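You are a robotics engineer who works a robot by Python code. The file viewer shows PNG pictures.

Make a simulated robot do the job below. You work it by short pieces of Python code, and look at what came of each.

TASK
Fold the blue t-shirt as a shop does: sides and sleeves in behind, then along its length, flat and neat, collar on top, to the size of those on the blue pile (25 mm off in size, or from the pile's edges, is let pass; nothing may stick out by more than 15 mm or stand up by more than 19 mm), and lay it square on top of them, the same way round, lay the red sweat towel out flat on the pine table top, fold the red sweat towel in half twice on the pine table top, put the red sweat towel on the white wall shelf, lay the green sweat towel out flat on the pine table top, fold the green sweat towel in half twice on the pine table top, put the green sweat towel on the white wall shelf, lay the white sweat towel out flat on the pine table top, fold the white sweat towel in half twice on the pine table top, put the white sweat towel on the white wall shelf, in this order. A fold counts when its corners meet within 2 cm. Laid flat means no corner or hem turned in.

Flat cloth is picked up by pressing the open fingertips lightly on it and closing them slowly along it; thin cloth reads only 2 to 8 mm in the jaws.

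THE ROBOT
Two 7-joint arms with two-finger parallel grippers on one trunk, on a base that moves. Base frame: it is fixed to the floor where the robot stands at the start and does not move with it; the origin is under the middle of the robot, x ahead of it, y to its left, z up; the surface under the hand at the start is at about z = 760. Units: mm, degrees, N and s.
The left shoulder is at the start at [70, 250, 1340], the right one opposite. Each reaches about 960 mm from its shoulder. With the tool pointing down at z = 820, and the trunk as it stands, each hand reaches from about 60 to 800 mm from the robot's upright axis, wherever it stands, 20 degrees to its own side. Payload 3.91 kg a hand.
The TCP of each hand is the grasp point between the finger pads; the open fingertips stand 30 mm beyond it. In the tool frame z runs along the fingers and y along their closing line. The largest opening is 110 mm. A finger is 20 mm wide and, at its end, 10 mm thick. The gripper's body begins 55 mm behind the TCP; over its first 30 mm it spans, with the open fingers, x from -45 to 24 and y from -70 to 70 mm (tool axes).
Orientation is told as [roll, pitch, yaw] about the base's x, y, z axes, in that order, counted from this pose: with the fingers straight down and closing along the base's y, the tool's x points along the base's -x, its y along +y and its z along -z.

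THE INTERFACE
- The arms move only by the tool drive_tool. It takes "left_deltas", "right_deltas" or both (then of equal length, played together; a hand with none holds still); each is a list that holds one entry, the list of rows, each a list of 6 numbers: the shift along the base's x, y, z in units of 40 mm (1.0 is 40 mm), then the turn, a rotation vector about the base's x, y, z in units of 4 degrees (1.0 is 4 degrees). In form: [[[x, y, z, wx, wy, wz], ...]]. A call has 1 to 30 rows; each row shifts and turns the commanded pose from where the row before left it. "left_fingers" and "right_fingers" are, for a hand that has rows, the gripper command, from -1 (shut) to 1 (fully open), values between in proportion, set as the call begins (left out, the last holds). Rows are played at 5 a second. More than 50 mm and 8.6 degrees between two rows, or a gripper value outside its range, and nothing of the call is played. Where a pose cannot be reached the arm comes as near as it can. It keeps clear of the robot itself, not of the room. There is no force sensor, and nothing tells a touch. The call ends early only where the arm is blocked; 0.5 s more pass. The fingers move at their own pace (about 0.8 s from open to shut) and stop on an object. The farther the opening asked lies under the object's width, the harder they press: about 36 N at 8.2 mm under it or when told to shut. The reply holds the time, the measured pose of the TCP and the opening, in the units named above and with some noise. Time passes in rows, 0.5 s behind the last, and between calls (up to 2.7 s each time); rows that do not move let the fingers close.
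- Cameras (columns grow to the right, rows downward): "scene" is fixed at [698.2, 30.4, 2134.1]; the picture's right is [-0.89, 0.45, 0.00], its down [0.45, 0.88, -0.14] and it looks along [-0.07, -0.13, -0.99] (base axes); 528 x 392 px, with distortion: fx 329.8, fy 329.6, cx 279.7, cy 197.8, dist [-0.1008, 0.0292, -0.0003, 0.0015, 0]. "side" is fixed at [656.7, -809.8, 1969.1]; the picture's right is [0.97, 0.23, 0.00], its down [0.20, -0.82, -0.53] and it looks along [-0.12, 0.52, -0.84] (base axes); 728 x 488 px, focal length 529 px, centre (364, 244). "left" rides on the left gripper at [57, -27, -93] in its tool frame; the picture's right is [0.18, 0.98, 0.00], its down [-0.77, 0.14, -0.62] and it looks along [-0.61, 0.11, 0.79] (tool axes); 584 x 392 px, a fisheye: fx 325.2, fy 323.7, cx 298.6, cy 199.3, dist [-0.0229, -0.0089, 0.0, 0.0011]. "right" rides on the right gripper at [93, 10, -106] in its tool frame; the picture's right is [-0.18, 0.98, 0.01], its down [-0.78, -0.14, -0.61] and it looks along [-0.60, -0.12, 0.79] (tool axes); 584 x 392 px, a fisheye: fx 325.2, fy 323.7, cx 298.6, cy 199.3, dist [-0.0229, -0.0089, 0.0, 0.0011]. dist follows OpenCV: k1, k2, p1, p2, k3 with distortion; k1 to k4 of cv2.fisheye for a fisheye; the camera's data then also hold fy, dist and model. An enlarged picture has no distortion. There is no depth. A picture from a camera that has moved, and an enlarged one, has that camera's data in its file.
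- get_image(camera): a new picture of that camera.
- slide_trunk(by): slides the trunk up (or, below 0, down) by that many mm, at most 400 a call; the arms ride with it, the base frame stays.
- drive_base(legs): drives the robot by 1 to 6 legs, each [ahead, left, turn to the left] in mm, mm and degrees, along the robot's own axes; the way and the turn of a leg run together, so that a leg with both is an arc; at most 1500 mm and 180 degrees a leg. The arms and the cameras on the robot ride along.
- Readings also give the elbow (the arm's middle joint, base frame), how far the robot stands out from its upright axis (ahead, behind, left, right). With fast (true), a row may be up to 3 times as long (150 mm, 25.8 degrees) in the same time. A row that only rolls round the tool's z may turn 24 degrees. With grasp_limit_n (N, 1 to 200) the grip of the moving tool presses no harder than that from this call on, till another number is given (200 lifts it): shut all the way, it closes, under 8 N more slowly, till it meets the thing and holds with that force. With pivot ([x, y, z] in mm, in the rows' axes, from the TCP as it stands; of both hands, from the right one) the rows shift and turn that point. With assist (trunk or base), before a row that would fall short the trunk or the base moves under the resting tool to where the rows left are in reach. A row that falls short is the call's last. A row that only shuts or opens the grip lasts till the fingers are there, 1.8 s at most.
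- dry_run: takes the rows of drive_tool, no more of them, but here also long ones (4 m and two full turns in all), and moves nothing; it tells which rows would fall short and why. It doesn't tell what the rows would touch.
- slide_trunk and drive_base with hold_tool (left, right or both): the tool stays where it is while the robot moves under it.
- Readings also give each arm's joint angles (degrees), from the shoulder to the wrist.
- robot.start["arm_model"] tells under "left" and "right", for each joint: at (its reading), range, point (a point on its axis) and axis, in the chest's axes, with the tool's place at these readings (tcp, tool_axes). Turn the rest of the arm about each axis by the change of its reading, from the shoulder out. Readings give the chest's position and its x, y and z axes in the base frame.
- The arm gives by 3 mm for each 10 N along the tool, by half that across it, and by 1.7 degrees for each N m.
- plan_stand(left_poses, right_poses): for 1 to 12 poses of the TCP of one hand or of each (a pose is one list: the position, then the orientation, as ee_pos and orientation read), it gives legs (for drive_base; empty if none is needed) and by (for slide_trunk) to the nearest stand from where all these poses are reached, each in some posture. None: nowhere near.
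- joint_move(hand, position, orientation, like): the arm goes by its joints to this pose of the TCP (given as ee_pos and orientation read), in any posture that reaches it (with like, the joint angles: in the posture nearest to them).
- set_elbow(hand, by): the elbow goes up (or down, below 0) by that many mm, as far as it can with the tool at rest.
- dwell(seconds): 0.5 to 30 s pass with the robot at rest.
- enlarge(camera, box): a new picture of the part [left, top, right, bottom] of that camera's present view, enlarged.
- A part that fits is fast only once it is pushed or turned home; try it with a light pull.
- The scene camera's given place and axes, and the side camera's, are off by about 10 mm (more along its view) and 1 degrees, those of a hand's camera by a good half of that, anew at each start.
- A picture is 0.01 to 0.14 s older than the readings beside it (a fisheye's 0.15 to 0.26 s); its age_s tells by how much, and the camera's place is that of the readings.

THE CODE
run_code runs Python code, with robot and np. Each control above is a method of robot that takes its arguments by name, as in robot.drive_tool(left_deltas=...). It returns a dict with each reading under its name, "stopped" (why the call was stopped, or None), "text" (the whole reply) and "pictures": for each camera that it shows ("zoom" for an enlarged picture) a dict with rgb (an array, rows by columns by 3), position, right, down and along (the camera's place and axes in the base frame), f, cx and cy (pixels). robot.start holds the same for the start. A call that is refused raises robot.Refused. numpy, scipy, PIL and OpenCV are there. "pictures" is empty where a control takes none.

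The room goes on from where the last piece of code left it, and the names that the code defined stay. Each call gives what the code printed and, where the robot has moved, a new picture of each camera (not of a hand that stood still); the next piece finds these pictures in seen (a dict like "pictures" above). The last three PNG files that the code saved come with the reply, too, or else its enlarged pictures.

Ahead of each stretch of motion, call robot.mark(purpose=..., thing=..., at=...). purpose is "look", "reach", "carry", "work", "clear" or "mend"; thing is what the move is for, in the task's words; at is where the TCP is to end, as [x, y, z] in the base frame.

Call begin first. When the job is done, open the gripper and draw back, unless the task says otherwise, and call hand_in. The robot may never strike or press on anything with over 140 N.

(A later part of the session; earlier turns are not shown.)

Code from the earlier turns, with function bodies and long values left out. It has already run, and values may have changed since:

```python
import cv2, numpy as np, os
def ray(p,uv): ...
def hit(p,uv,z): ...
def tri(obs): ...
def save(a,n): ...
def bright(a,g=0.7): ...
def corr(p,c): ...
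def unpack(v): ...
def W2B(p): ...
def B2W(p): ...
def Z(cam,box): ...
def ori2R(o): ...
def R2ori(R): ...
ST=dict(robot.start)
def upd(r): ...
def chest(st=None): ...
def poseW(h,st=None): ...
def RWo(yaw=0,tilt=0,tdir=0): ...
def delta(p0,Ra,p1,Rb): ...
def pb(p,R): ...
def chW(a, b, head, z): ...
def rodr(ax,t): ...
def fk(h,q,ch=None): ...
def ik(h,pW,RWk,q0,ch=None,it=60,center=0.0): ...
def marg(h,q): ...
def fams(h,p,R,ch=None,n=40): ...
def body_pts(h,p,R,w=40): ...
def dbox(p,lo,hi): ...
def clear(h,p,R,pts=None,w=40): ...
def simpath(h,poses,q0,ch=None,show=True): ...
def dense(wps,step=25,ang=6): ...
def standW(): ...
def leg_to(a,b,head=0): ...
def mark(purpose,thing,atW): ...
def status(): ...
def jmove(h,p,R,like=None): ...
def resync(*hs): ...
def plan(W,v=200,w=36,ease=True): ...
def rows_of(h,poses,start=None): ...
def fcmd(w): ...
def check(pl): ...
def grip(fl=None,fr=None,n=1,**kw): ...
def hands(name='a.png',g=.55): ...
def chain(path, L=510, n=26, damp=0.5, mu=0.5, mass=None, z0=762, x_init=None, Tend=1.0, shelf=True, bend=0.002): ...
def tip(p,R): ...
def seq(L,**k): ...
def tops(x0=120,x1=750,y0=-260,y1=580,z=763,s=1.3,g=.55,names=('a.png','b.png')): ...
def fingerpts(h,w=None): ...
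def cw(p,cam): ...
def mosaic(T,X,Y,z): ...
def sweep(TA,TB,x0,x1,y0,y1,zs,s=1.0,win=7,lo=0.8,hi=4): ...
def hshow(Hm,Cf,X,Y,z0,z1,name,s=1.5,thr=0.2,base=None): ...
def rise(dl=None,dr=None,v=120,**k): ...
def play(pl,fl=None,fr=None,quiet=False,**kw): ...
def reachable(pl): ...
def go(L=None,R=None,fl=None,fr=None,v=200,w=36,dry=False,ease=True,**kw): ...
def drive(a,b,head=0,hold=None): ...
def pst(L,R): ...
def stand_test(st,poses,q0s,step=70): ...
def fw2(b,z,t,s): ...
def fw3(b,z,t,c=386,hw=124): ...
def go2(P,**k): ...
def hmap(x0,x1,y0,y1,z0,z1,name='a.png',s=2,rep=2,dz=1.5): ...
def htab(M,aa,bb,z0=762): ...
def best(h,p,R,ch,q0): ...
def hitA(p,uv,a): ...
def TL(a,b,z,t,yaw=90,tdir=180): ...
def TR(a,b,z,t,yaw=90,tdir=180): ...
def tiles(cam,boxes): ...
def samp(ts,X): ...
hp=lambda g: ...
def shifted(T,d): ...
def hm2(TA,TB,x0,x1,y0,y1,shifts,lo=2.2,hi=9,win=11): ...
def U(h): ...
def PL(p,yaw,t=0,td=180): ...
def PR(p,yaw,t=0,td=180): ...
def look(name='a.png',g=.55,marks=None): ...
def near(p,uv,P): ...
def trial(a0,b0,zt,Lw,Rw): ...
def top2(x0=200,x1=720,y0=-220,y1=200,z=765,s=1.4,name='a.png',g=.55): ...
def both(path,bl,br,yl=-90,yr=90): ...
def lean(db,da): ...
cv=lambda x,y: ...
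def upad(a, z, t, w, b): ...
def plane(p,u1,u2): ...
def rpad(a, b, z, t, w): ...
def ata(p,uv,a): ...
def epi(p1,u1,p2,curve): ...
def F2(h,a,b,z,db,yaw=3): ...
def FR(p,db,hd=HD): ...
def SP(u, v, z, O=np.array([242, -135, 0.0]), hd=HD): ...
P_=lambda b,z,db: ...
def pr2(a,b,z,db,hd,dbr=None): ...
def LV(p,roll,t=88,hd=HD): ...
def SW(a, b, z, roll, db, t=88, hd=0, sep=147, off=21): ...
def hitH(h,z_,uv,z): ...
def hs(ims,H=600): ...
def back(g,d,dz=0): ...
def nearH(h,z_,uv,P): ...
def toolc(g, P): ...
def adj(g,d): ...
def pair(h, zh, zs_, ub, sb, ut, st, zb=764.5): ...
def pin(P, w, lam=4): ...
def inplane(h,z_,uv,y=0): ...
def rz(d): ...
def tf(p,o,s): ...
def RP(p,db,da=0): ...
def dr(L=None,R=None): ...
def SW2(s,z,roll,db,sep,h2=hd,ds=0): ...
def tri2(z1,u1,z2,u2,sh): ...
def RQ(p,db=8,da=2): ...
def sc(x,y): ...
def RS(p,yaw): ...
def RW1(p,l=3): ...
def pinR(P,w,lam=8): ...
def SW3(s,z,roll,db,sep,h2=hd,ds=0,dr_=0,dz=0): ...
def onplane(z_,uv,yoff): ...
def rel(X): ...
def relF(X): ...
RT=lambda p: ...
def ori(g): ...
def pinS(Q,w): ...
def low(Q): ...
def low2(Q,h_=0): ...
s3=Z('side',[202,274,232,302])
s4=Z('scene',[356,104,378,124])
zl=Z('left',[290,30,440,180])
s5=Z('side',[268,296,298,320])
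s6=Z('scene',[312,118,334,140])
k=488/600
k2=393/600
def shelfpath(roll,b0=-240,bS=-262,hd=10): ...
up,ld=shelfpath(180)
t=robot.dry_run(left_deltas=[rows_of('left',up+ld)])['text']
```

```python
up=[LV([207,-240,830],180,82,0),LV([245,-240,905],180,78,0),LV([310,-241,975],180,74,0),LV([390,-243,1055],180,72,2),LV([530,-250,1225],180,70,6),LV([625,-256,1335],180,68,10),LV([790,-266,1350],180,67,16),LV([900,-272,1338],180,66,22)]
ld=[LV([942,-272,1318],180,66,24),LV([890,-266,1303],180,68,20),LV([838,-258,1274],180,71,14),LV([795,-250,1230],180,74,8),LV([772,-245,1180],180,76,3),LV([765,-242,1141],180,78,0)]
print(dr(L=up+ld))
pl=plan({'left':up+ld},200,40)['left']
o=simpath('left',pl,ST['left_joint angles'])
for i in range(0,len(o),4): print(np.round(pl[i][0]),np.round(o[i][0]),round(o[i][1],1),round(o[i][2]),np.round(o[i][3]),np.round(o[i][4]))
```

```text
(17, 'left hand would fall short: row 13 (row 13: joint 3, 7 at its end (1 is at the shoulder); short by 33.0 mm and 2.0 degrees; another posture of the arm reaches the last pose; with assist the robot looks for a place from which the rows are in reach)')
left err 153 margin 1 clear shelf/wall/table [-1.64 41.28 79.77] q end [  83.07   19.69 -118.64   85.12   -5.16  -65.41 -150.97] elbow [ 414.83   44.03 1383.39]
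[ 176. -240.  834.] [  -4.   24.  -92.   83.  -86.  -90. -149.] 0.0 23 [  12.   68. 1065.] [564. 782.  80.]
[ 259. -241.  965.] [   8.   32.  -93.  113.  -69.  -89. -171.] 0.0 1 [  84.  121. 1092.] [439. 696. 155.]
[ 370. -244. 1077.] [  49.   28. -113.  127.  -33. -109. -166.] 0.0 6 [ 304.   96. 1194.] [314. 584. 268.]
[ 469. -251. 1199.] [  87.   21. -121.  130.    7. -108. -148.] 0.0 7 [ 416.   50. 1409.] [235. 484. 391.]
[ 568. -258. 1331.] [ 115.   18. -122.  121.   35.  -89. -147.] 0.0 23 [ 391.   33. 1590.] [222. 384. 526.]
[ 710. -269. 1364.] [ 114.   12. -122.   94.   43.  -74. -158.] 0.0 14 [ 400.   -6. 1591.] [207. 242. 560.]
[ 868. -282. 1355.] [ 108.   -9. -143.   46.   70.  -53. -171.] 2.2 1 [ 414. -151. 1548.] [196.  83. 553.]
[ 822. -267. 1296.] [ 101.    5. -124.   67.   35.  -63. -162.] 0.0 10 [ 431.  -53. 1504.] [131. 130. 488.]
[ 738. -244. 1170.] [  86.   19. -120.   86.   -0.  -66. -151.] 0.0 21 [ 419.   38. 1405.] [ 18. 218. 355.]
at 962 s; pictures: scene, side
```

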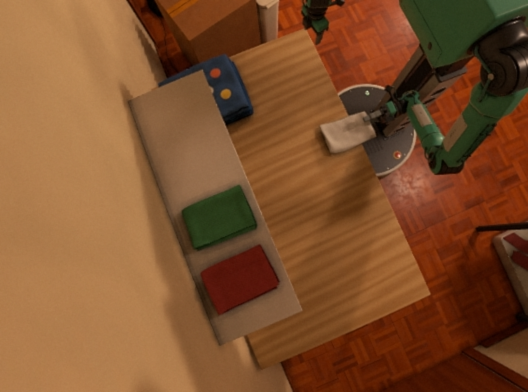

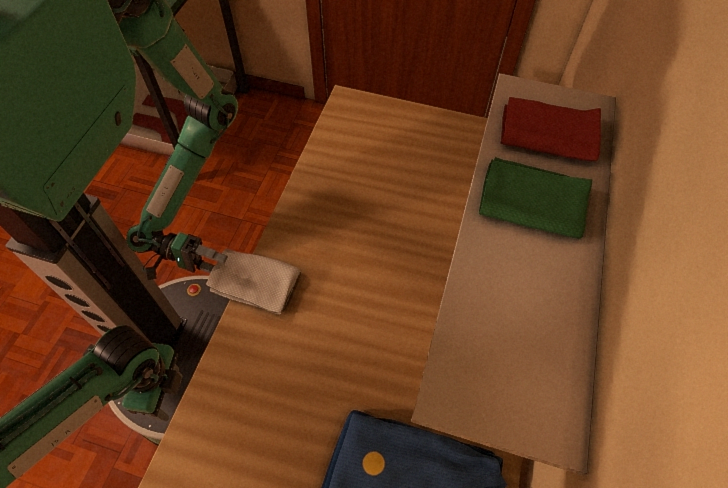

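```python
print({k:v for k,v in ST.items() if 'stand' in k or 'out' in k or 'ahead' in k})
def mk(rl,hd,aT,t=66):
    up=[LV([207,-240,830],178,82,0),LV([245,-240,905],174,78,0),LV([310,-241,975],168,73,0),LV([390,-243,1055],rl,70,2),LV([530,-250,1225],rl,68,hd*.3),LV([625,-256,1335],rl,t,hd*.5),LV([790,-266,1350],rl,t,hd*.8),LV([900,-272,1338],rl,t,hd)]
    ld=[LV([aT,-272,1316],rl,t,hd),LV([890,-266,1303],rl+3,t+2,hd*.85),LV([838,-258,1274],(rl+180)/2,71,hd*.6),LV([795,-250,1230],177,74,hd*.35),LV([772,-245,1180],180,76,hd*.1),LV([765,-242,1141],180,78,0)]
    return up,ld
for rl,hd_,aT in[(170,20,940),(165,20,940),(160,20,940),(165,15,940),(165,24,945),(160,24,945)]:
    up,ld=mk(rl,hd_,aT); print(rl,hd_,aT,dr(L=up+ld)[1][:160])
    o=simpath('left',plan({'left':up+ld},200,40)['left'],ST['left_joint angles'])
```

```text
{'stands out': [360.0, 290.0, 450.0, 680.0], "left joints allow a turn about the tool's z of": [30.0, -310.0], "right joints allow a turn about the tool's z of": [190.0, -260.0], 'right hand out of reach, approached as far as the arm can': "row 8 (row 8: the arm would meet the robot's body; short by 21.0 mm and 0.0 degrees)"}
170 20 940 every row is in reach
left err 5 margin 1 clear shelf/wall/table [-1.64 46.92 79.66] q end [  83.05   19.7  -118.6    85.12   -5.17  -65.4  -151.  ] elbow [ 414.79   44.1  1383.25]
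165 20 940 every row is in reach
left err 0 margin 1 clear shelf/wall/table [-1.64 47.75 79.66] q end [  83.05   19.7  -118.6    85.12   -5.17  -65.4  -151.  ] elbow [ 414.79   44.1  1383.25]
160 20 940 every row is in reach
left err 0 margin 4 clear shelf/wall/table [-1.64 48.68 79.66] q end [  83.05   19.7  -118.6    85.12   -5.17  -65.4  -151.  ] elbow [ 414.79   44.1  1383.25]
165 15 940 every row is in reach
left err 0 margin 1 clear shelf/wall/table [-1.64 48.04 79.66] q end [  83.04   19.7  -118.59   85.12   -5.18  -65.4  -151.01] elbow [ 414.77   44.13 1383.2 ]
165 24 945 left hand would fall short: row 13 (row 13: joint 7 at its end (1 is at the shoulder); short by 7.0 mm and 0.0 degrees; another posture of the arm reaches the l
left err 39 margin 1 clear shelf/wall/table [-1.64 40.   79.68] q end [  83.06   19.7  -118.62   85.12   -5.17  -65.4  -150.99] elbow [ 414.81   44.07 1383.31]
160 24 945 every row is in reach
left err 16 margin 1 clear shelf/wall/table [-1.64 41.11 79.68] q end [  83.06   19.7  -118.62   85.12   -5.17  -65.4  -150.99] elbow [ 414.8    44.07 1383.3 ]
at 962 s; pictures: scene, side
```

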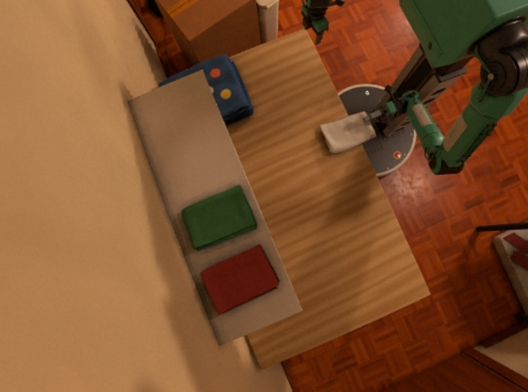

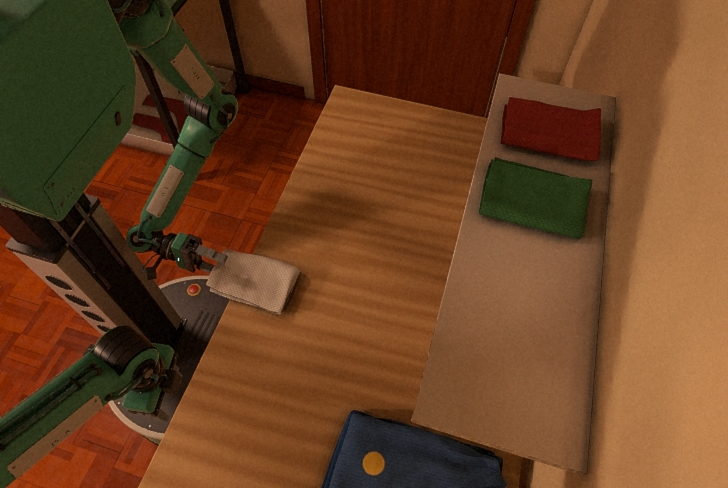

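```python
E=LV([196,-240,781],180,82,0)
mark('reach','white sweat towel',E[0])
go(L=[LV([197,-240,788],180,82,0)],fl=28,v=55,w=10)
go(L=[E],fl=0,v=20,w=10,grasp_limit_n=30)
grip(fl=0,n=1,grasp_limit_n=30); resync('left')
s1=Z('side',[200,240,320,330]); s2=Z('scene',[310,95,390,165]); zl=Z('left',[160,0,430,270])
save(hs([bright(s1['rgb'],.6),bright(s2['rgb'],.6)],650),'a.png'); save(cv2.rotate(bright(zl['rgb'],.6),cv2.ROTATE_90_CLOCKWISE),'b.png')
```

```text
left [ 168.07 -241.24  796.7 ] dev [ 0.78 -1.24  0.82] 0.4deg w 40.3 q [   6.   19. -109.   74.  -73. -100. -142.] elb [  71.   35. 1055.]
t 962.8 chest z 1438.4
left [ 166.49 -241.65  789.2 ] dev [ 0.2  -1.65  0.32] 0.2deg w 10.2 q [   5.   18. -109.   72.  -73. -100. -141.] elb [  68.   30. 1053.]
t 963.8 chest z 1438.4
left [ 166.89 -241.52  789.5 ] dev [ 0.59 -1.52  0.62] 0.4deg w 9.9 q [   5.   18. -109.   72.  -73. -100. -141.] elb [  68.   30. 1054.]
t 964.5 chest z 1438.4
at 965 s; pictures: scene, left, side, a.png, b.png
```

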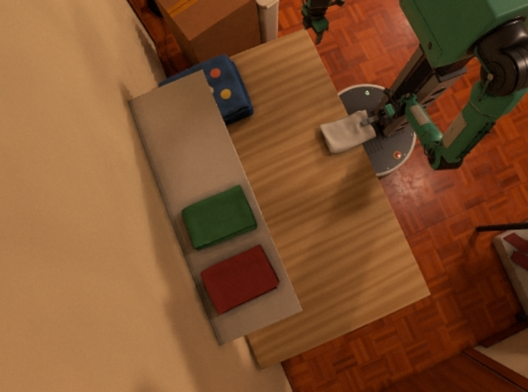

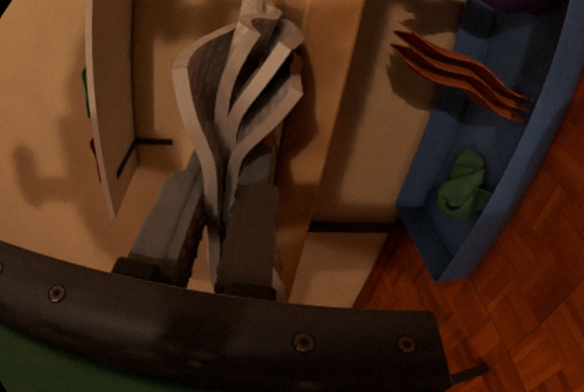

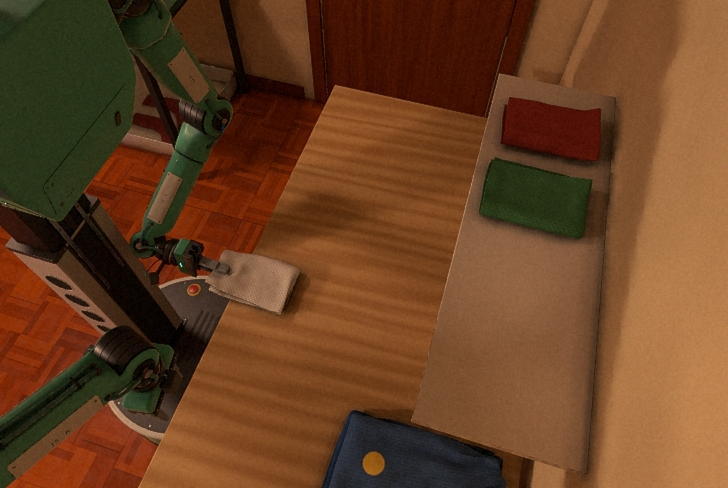

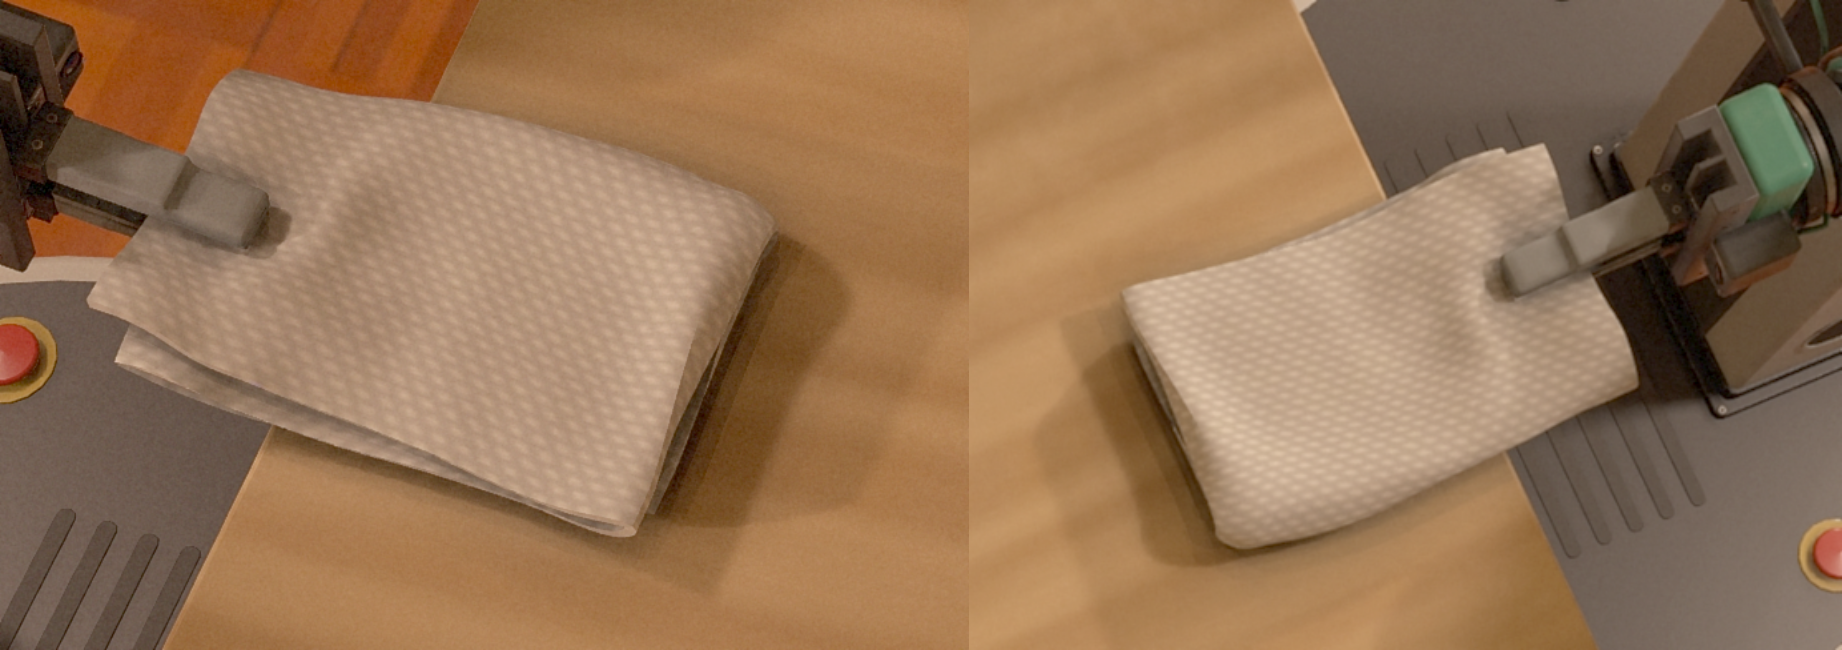

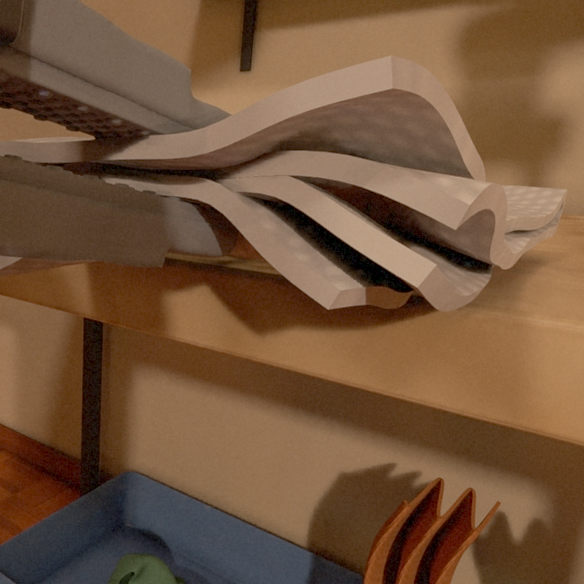

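```python
up,ld=mk(162,20,940)
mark('carry','white sweat towel',ld[-1][0])
go(L=up,v=[120,150,180,200,200,200,200,150],w=36)
robot.dwell(seconds=0.5)
s1=Z('side',[480,170,640,370]); s2=Z('scene',[120,80,240,190]); zl=Z('left',[150,0,584,300])
save(hs([bright(s1['rgb'],.6),bright(s2['rgb'],.6)],650),'a.png'); save(bright(zl['rgb'],.6),'b.png')
```

```text
left [ 874.5  -282.16 1352.6 ] dev [ 0.26 -0.79 -1.3 ] 0.3deg w 9.9 q [  91.    2.  -94.   49.   28.  -68. -170.] elb [ 438.  -84. 1446.]
t 971.5 chest z 1438.2
at 973 s; pictures: scene, left, side, a.png, b.png
```

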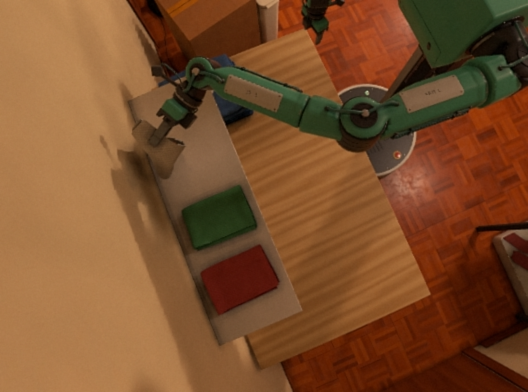

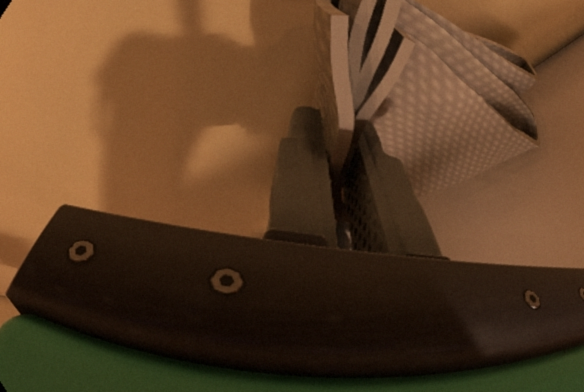

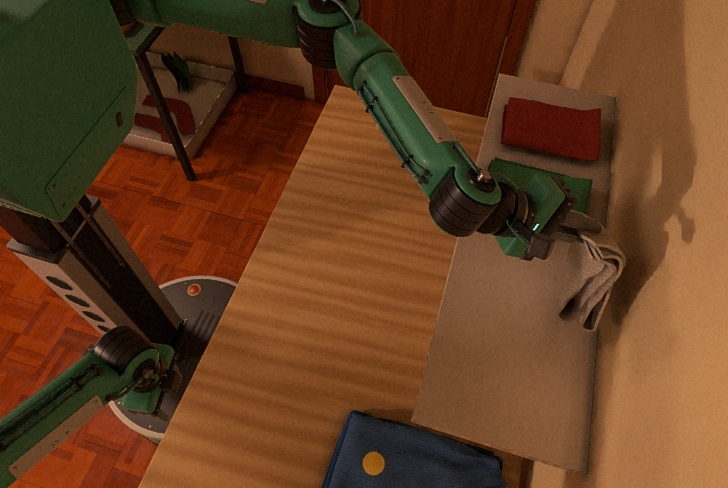

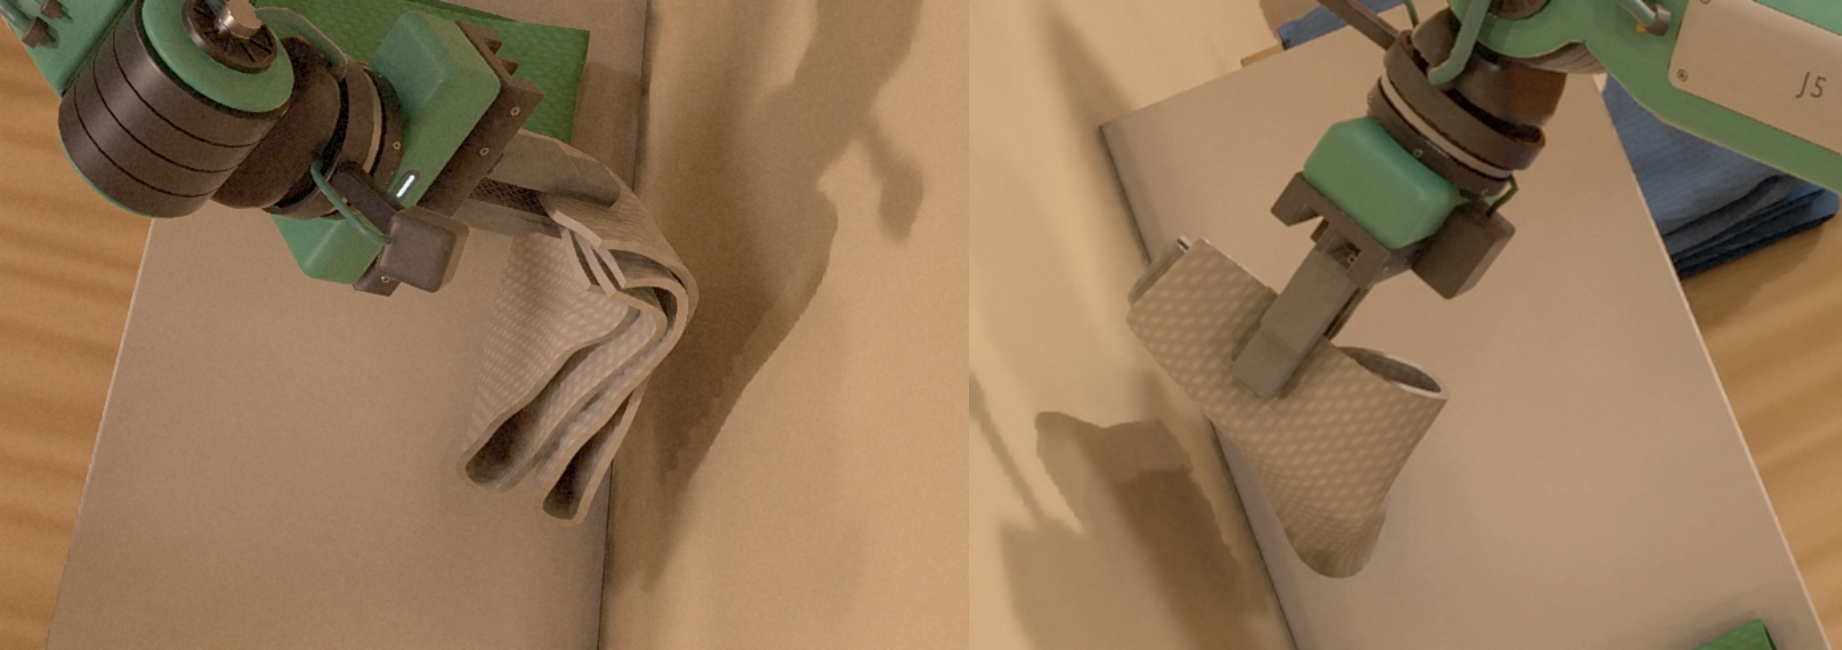

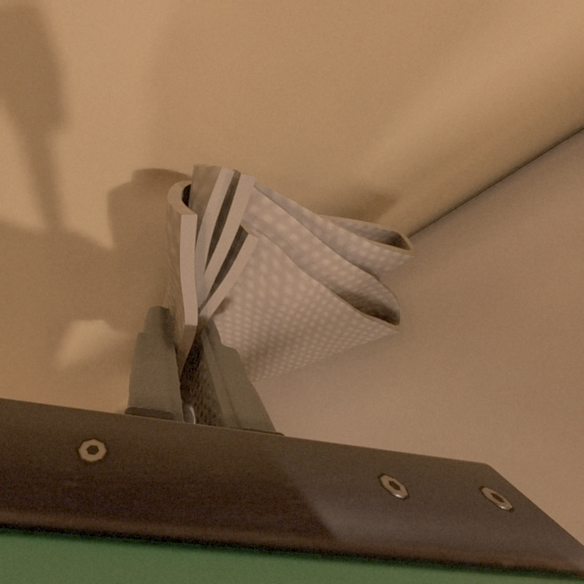

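```python
k=488/650;k2=393/650
print(s1['rgb'].shape,s2['rgb'].shape)
for n,us,uh in[('outer a',(580,518),(402,234)),('outer b',(545,512),(412,252)),('inner a',(502,488),(399,306)),('inner b',(463,470),(399,325))]:
    print(n,tri([(s1,np.array(us)*k),(zl,uh)]))
for z in(1140,1160,1180): print(z,hit(s2,np.array([1340-969,576])*k2,z),hit(s2,np.array([1305-969,565])*k2,z),hit(s2,np.array([1375-969,555])*k2,z))
print('tip',tri([(s1,np.array([617,198])*k),(s2,np.array([1252-969,385])*k2)]))
print('C1',tri([(s1,np.array([602,245])*k),(s2,np.array([1200-969,240])*k2)]))
print('elbowbend',tri([(s1,np.array([690,295])*k),(s2,np.array([1128-969,315])*k2)]))
```

```text
(488, 728, 3) (393, 528, 3)
outer a (array([ 949.18, -356.17, 1208.68]), [array([-0.,  0.]), array([-0., -0.])])
outer b (array([ 935.32, -355.5 , 1205.36]), [array([ 2.1, -0.4]), array([2. , 1.2])])
inner a (array([ 919.11, -336.22, 1180.24]), [array([-1.4,  0. ]), array([-1. , -0.9])])
inner b (array([ 902.78, -331.65, 1181.37]), [array([4.2, 0.1]), array([2.8, 3. ])])
1140 [ 951.55 -235.94 1140.  ] [ 966.9  -248.99 1140.  ] [ 930.12 -239.42 1140.  ]
1160 [ 946.52 -229.43 1160.  ] [ 961.56 -242.22 1160.  ] [ 925.52 -232.85 1160.  ]
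1180 [ 941.49 -222.92 1180.  ] [ 956.22 -235.45 1180.  ] [ 920.92 -226.27 1180.  ]
tip (array([ 910.24, -267.15, 1337.6 ]), [array([-3.9, -0.5]), array([-3. ,  0.7])])
C1 (array([ 897.37, -319.62, 1372.37]), [array([1. , 0.1]), array([ 0.7, -0.2])])
elbowbend (array([ 943.78, -313.79, 1345.57]), [array([2.7, 0.3]), array([ 2. , -0.4])])
at 973 s; pictures: none, as the robot has not moved
```

```python
E=LV([930,-270,1303],170,66,18)
print(dr(L=[E]))
mark('carry','white sweat towel',ld[-1][0])
go(L=[E],v=70,w=15)
s1=Z('side',[520,210,660,350]); s2=Z('scene',[110,100,210,190]); zl=Z('left',[300,0,584,284])
save(hs([bright(s1['rgb'],.6),bright(s2['rgb'],.6)],650),'a.png'); save(bright(zl['rgb'],.6),'b.png')
```

```text
(2, 'every row is in reach')
left [ 904.79 -279.36 1317.9 ] dev [ 0.85 -0.89 -1.  ] 0.6deg w 9.9 q [  96.   -5. -120.   37.   49.  -53. -171.] elb [ 434. -126. 1471.]
t 976.2 chest z 1438.4
at 977 s; pictures: scene, left, side, a.png, b.png
```

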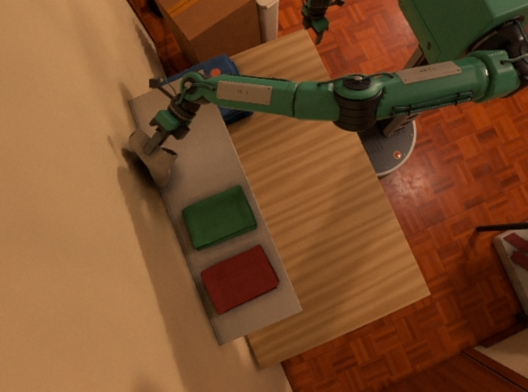

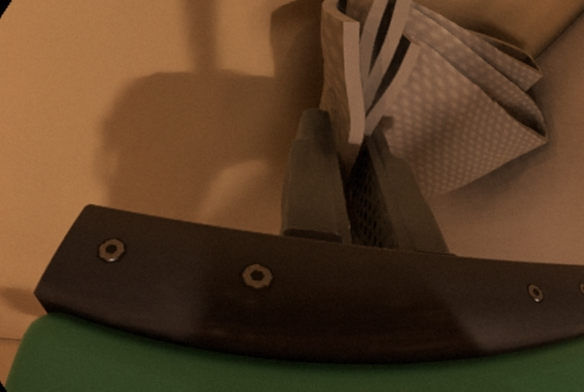

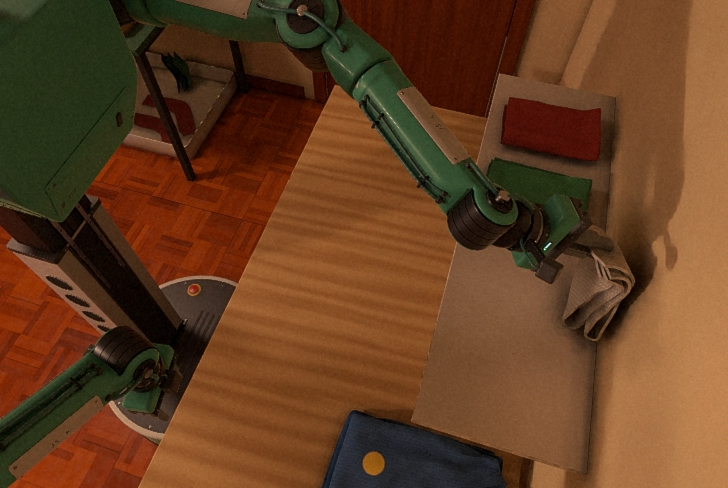

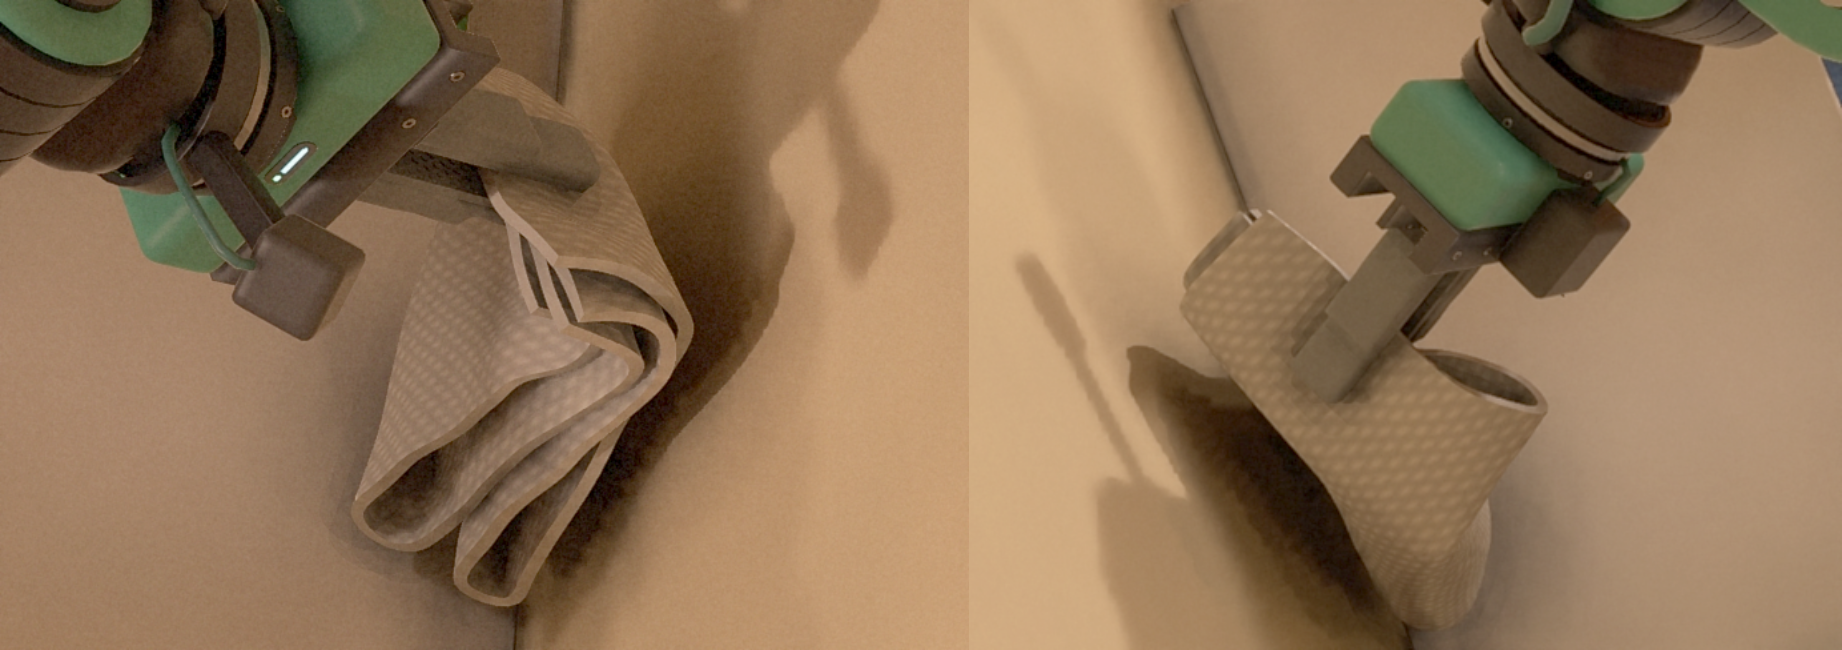

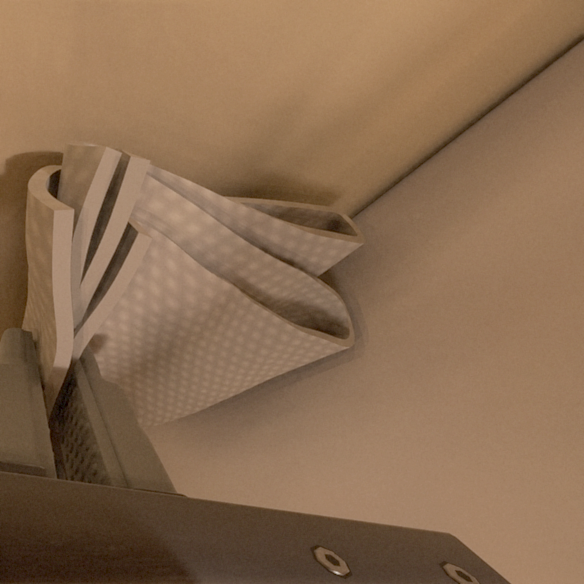

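```python
for n,us,uh in[('outer a',(520,602),(348,218)),('outer b',(458,583),(363,241)),('inner a',(418,549),(345,302)),('inner b',(355,512),(353,345))]:
    print(n,tri([(s1,np.array(us)*k),(zl,uh)]))
for z in(1120,1135,1150): print(z,hit(s2,np.array([1440-969,630])*k2,z),hit(s2,np.array([1410-969,622])*k2,z),hit(s2,np.array([1478-969,595])*k2,z))
zz=Z('left',[380,60,560,240]); save(bright(zz['rgb'],.5),'b.png')
```

```text
outer a (array([ 974.29, -347.45, 1162.86]), [array([-8. ,  1.4]), array([-8., -3.])])
outer b (array([ 955.57, -346.52, 1166.11]), [array([-0.1,  0. ]), array([-0.1, -0. ])])
inner a (array([ 945.48, -327.33, 1145.73]), [array([-3.5,  0. ]), array([-2.8, -1.9])])
inner b (array([ 923.31, -319.63, 1147.01]), [array([-0.7, -0.1]), array([-0.5, -0.5])])
1120 [ 978.41 -217.   1120.  ] [ 989.59 -225.67 1120.  ] [ 957.18 -225.35 1120.  ]
1135 [ 974.31 -212.5  1135.  ] [ 985.32 -221.04 1135.  ] [ 953.39 -220.72 1135.  ]
1150 [ 970.22 -208.   1150.  ] [ 981.06 -216.41 1150.  ] [ 949.61 -216.09 1150.  ]
at 977 s; pictures: b.png
```

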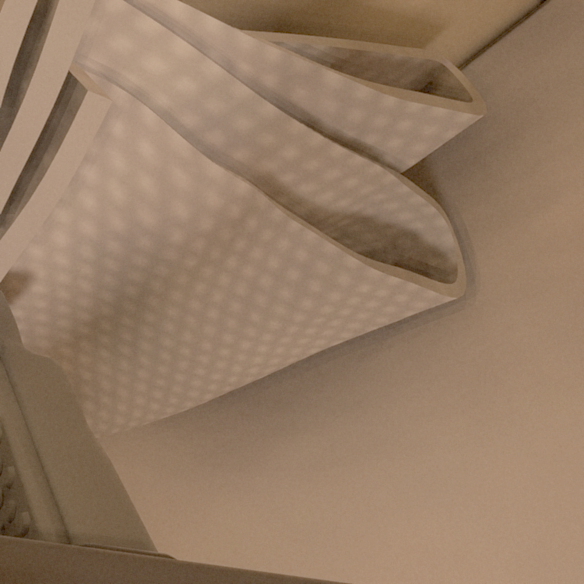

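```python
ld=[LV([908,-269,1291],172,67,16),LV([868,-265,1280],175,69,13),LV([824,-260,1255],177,72,9),LV([790,-255,1218],179,75,5),LV([770,-251,1178],180,77,1),LV([762,-248,1141],180,79,-2)]
print(dr(L=ld))
mark('carry','white sweat towel',ld[-1][0])
go(L=ld,v=95,w=25)
s1=Z('side',[440,230,620,350]); s2=Z('scene',[130,95,240,190]); zl=Z('left',[130,0,400,270])
save(hs([bright(s1['rgb'],.6),bright(s2['rgb'],.6)],650),'a.png'); save(cv2.rotate(bright(zl['rgb'],.6),cv2.ROTATE_90_CLOCKWISE),'b.png')
a_,b_=top2(680,1000,-370,-110,z=1130,s=2.4,name='c.png')
```

```text
(8, 'every row is in reach')
left [ 732.63 -246.34 1150.1 ] dev [ 0.06  0.64 -0.32] 0.2deg w 9.8 q [  89.   16. -129.   87.   -4.  -66. -142.] elb [ 426.   23. 1423.]
t 981.2 chest z 1438.9
at 981 s; pictures: scene, left, side, a.png, b.png, c.png
```

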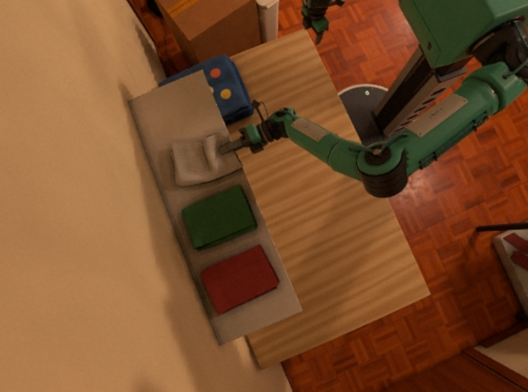

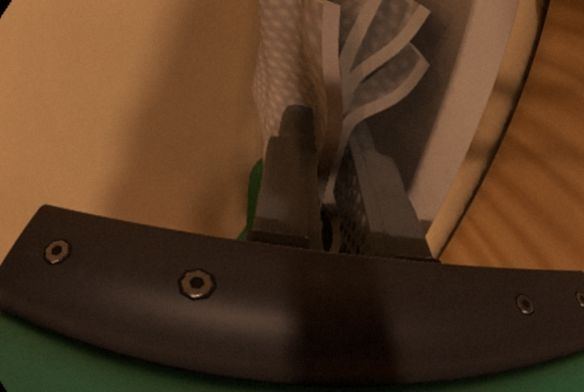

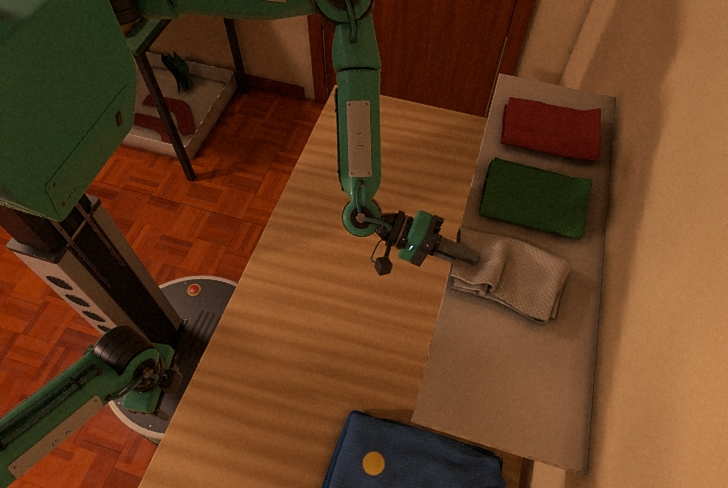

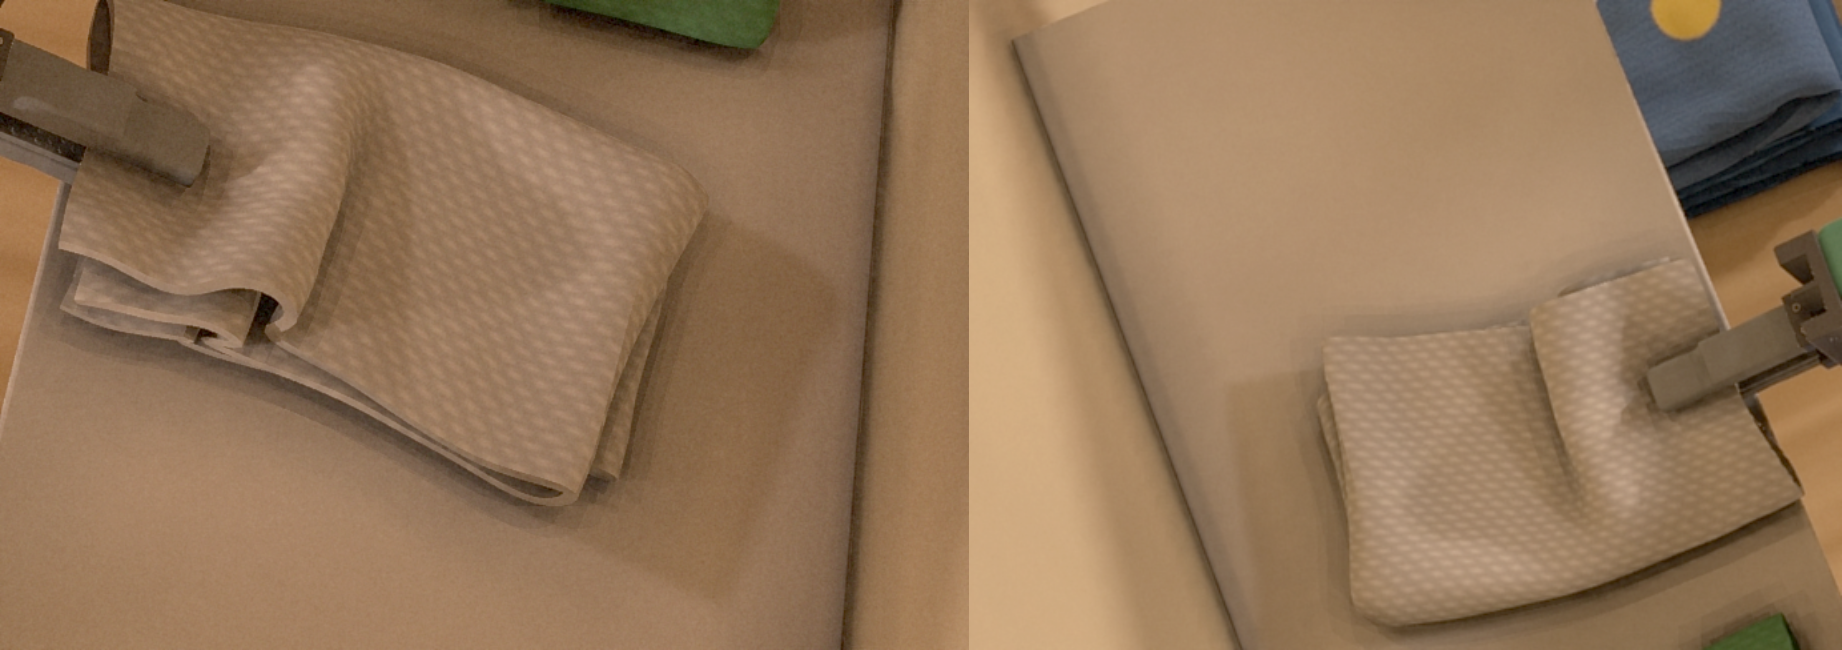

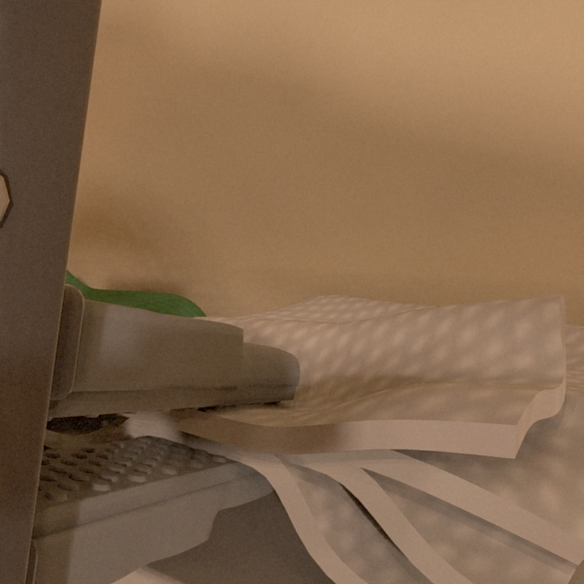

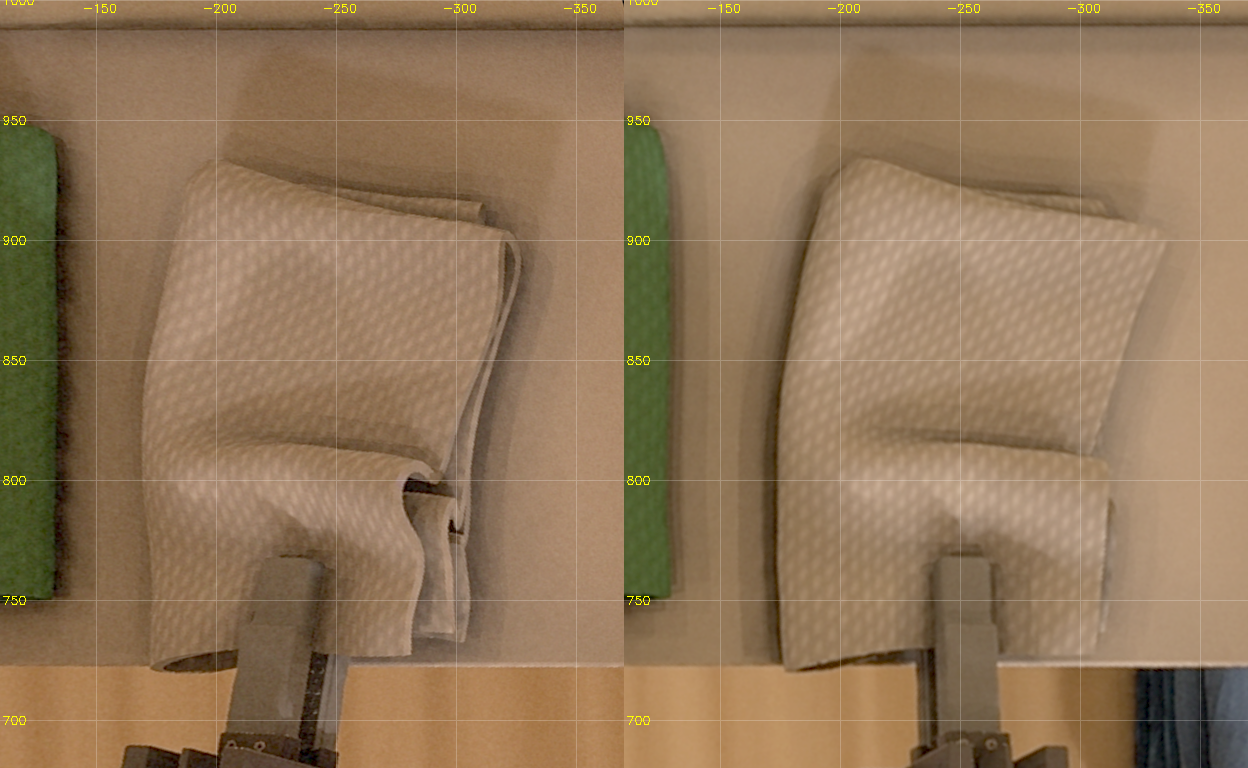

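```python
P=[LV([757,-245,1160],180,72,-5),LV([746,-241,1162],180,73,-10),LV([739,-240,1143],180,79,-11)]
print(dr(L=P))
mark('mend','white sweat towel',P[-1][0])
go(L=P,v=45,w=14)
s1=Z('side',[430,225,590,335]); s2=Z('scene',[150,105,250,190]); zl=Z('left',[130,0,400,270])
save(hs([bright(s1['rgb'],.6),bright(s2['rgb'],.6)],650),'a.png')
a_,b_=top2(660,980,-370,-110,z=1130,s=2.4,name='c.png')
```

```text
(4, 'every row is in reach')
left [ 710.24 -233.58 1152.1 ] dev [ 0.15  0.8  -0.32] 0.3deg w 9.8 q [  90.   23. -130.   93.  -13.  -60. -140.] elb [ 413.   65. 1429.]
t 983.5 chest z 1438.9
at 984 s; pictures: scene, left, side, a.png, c.png
```

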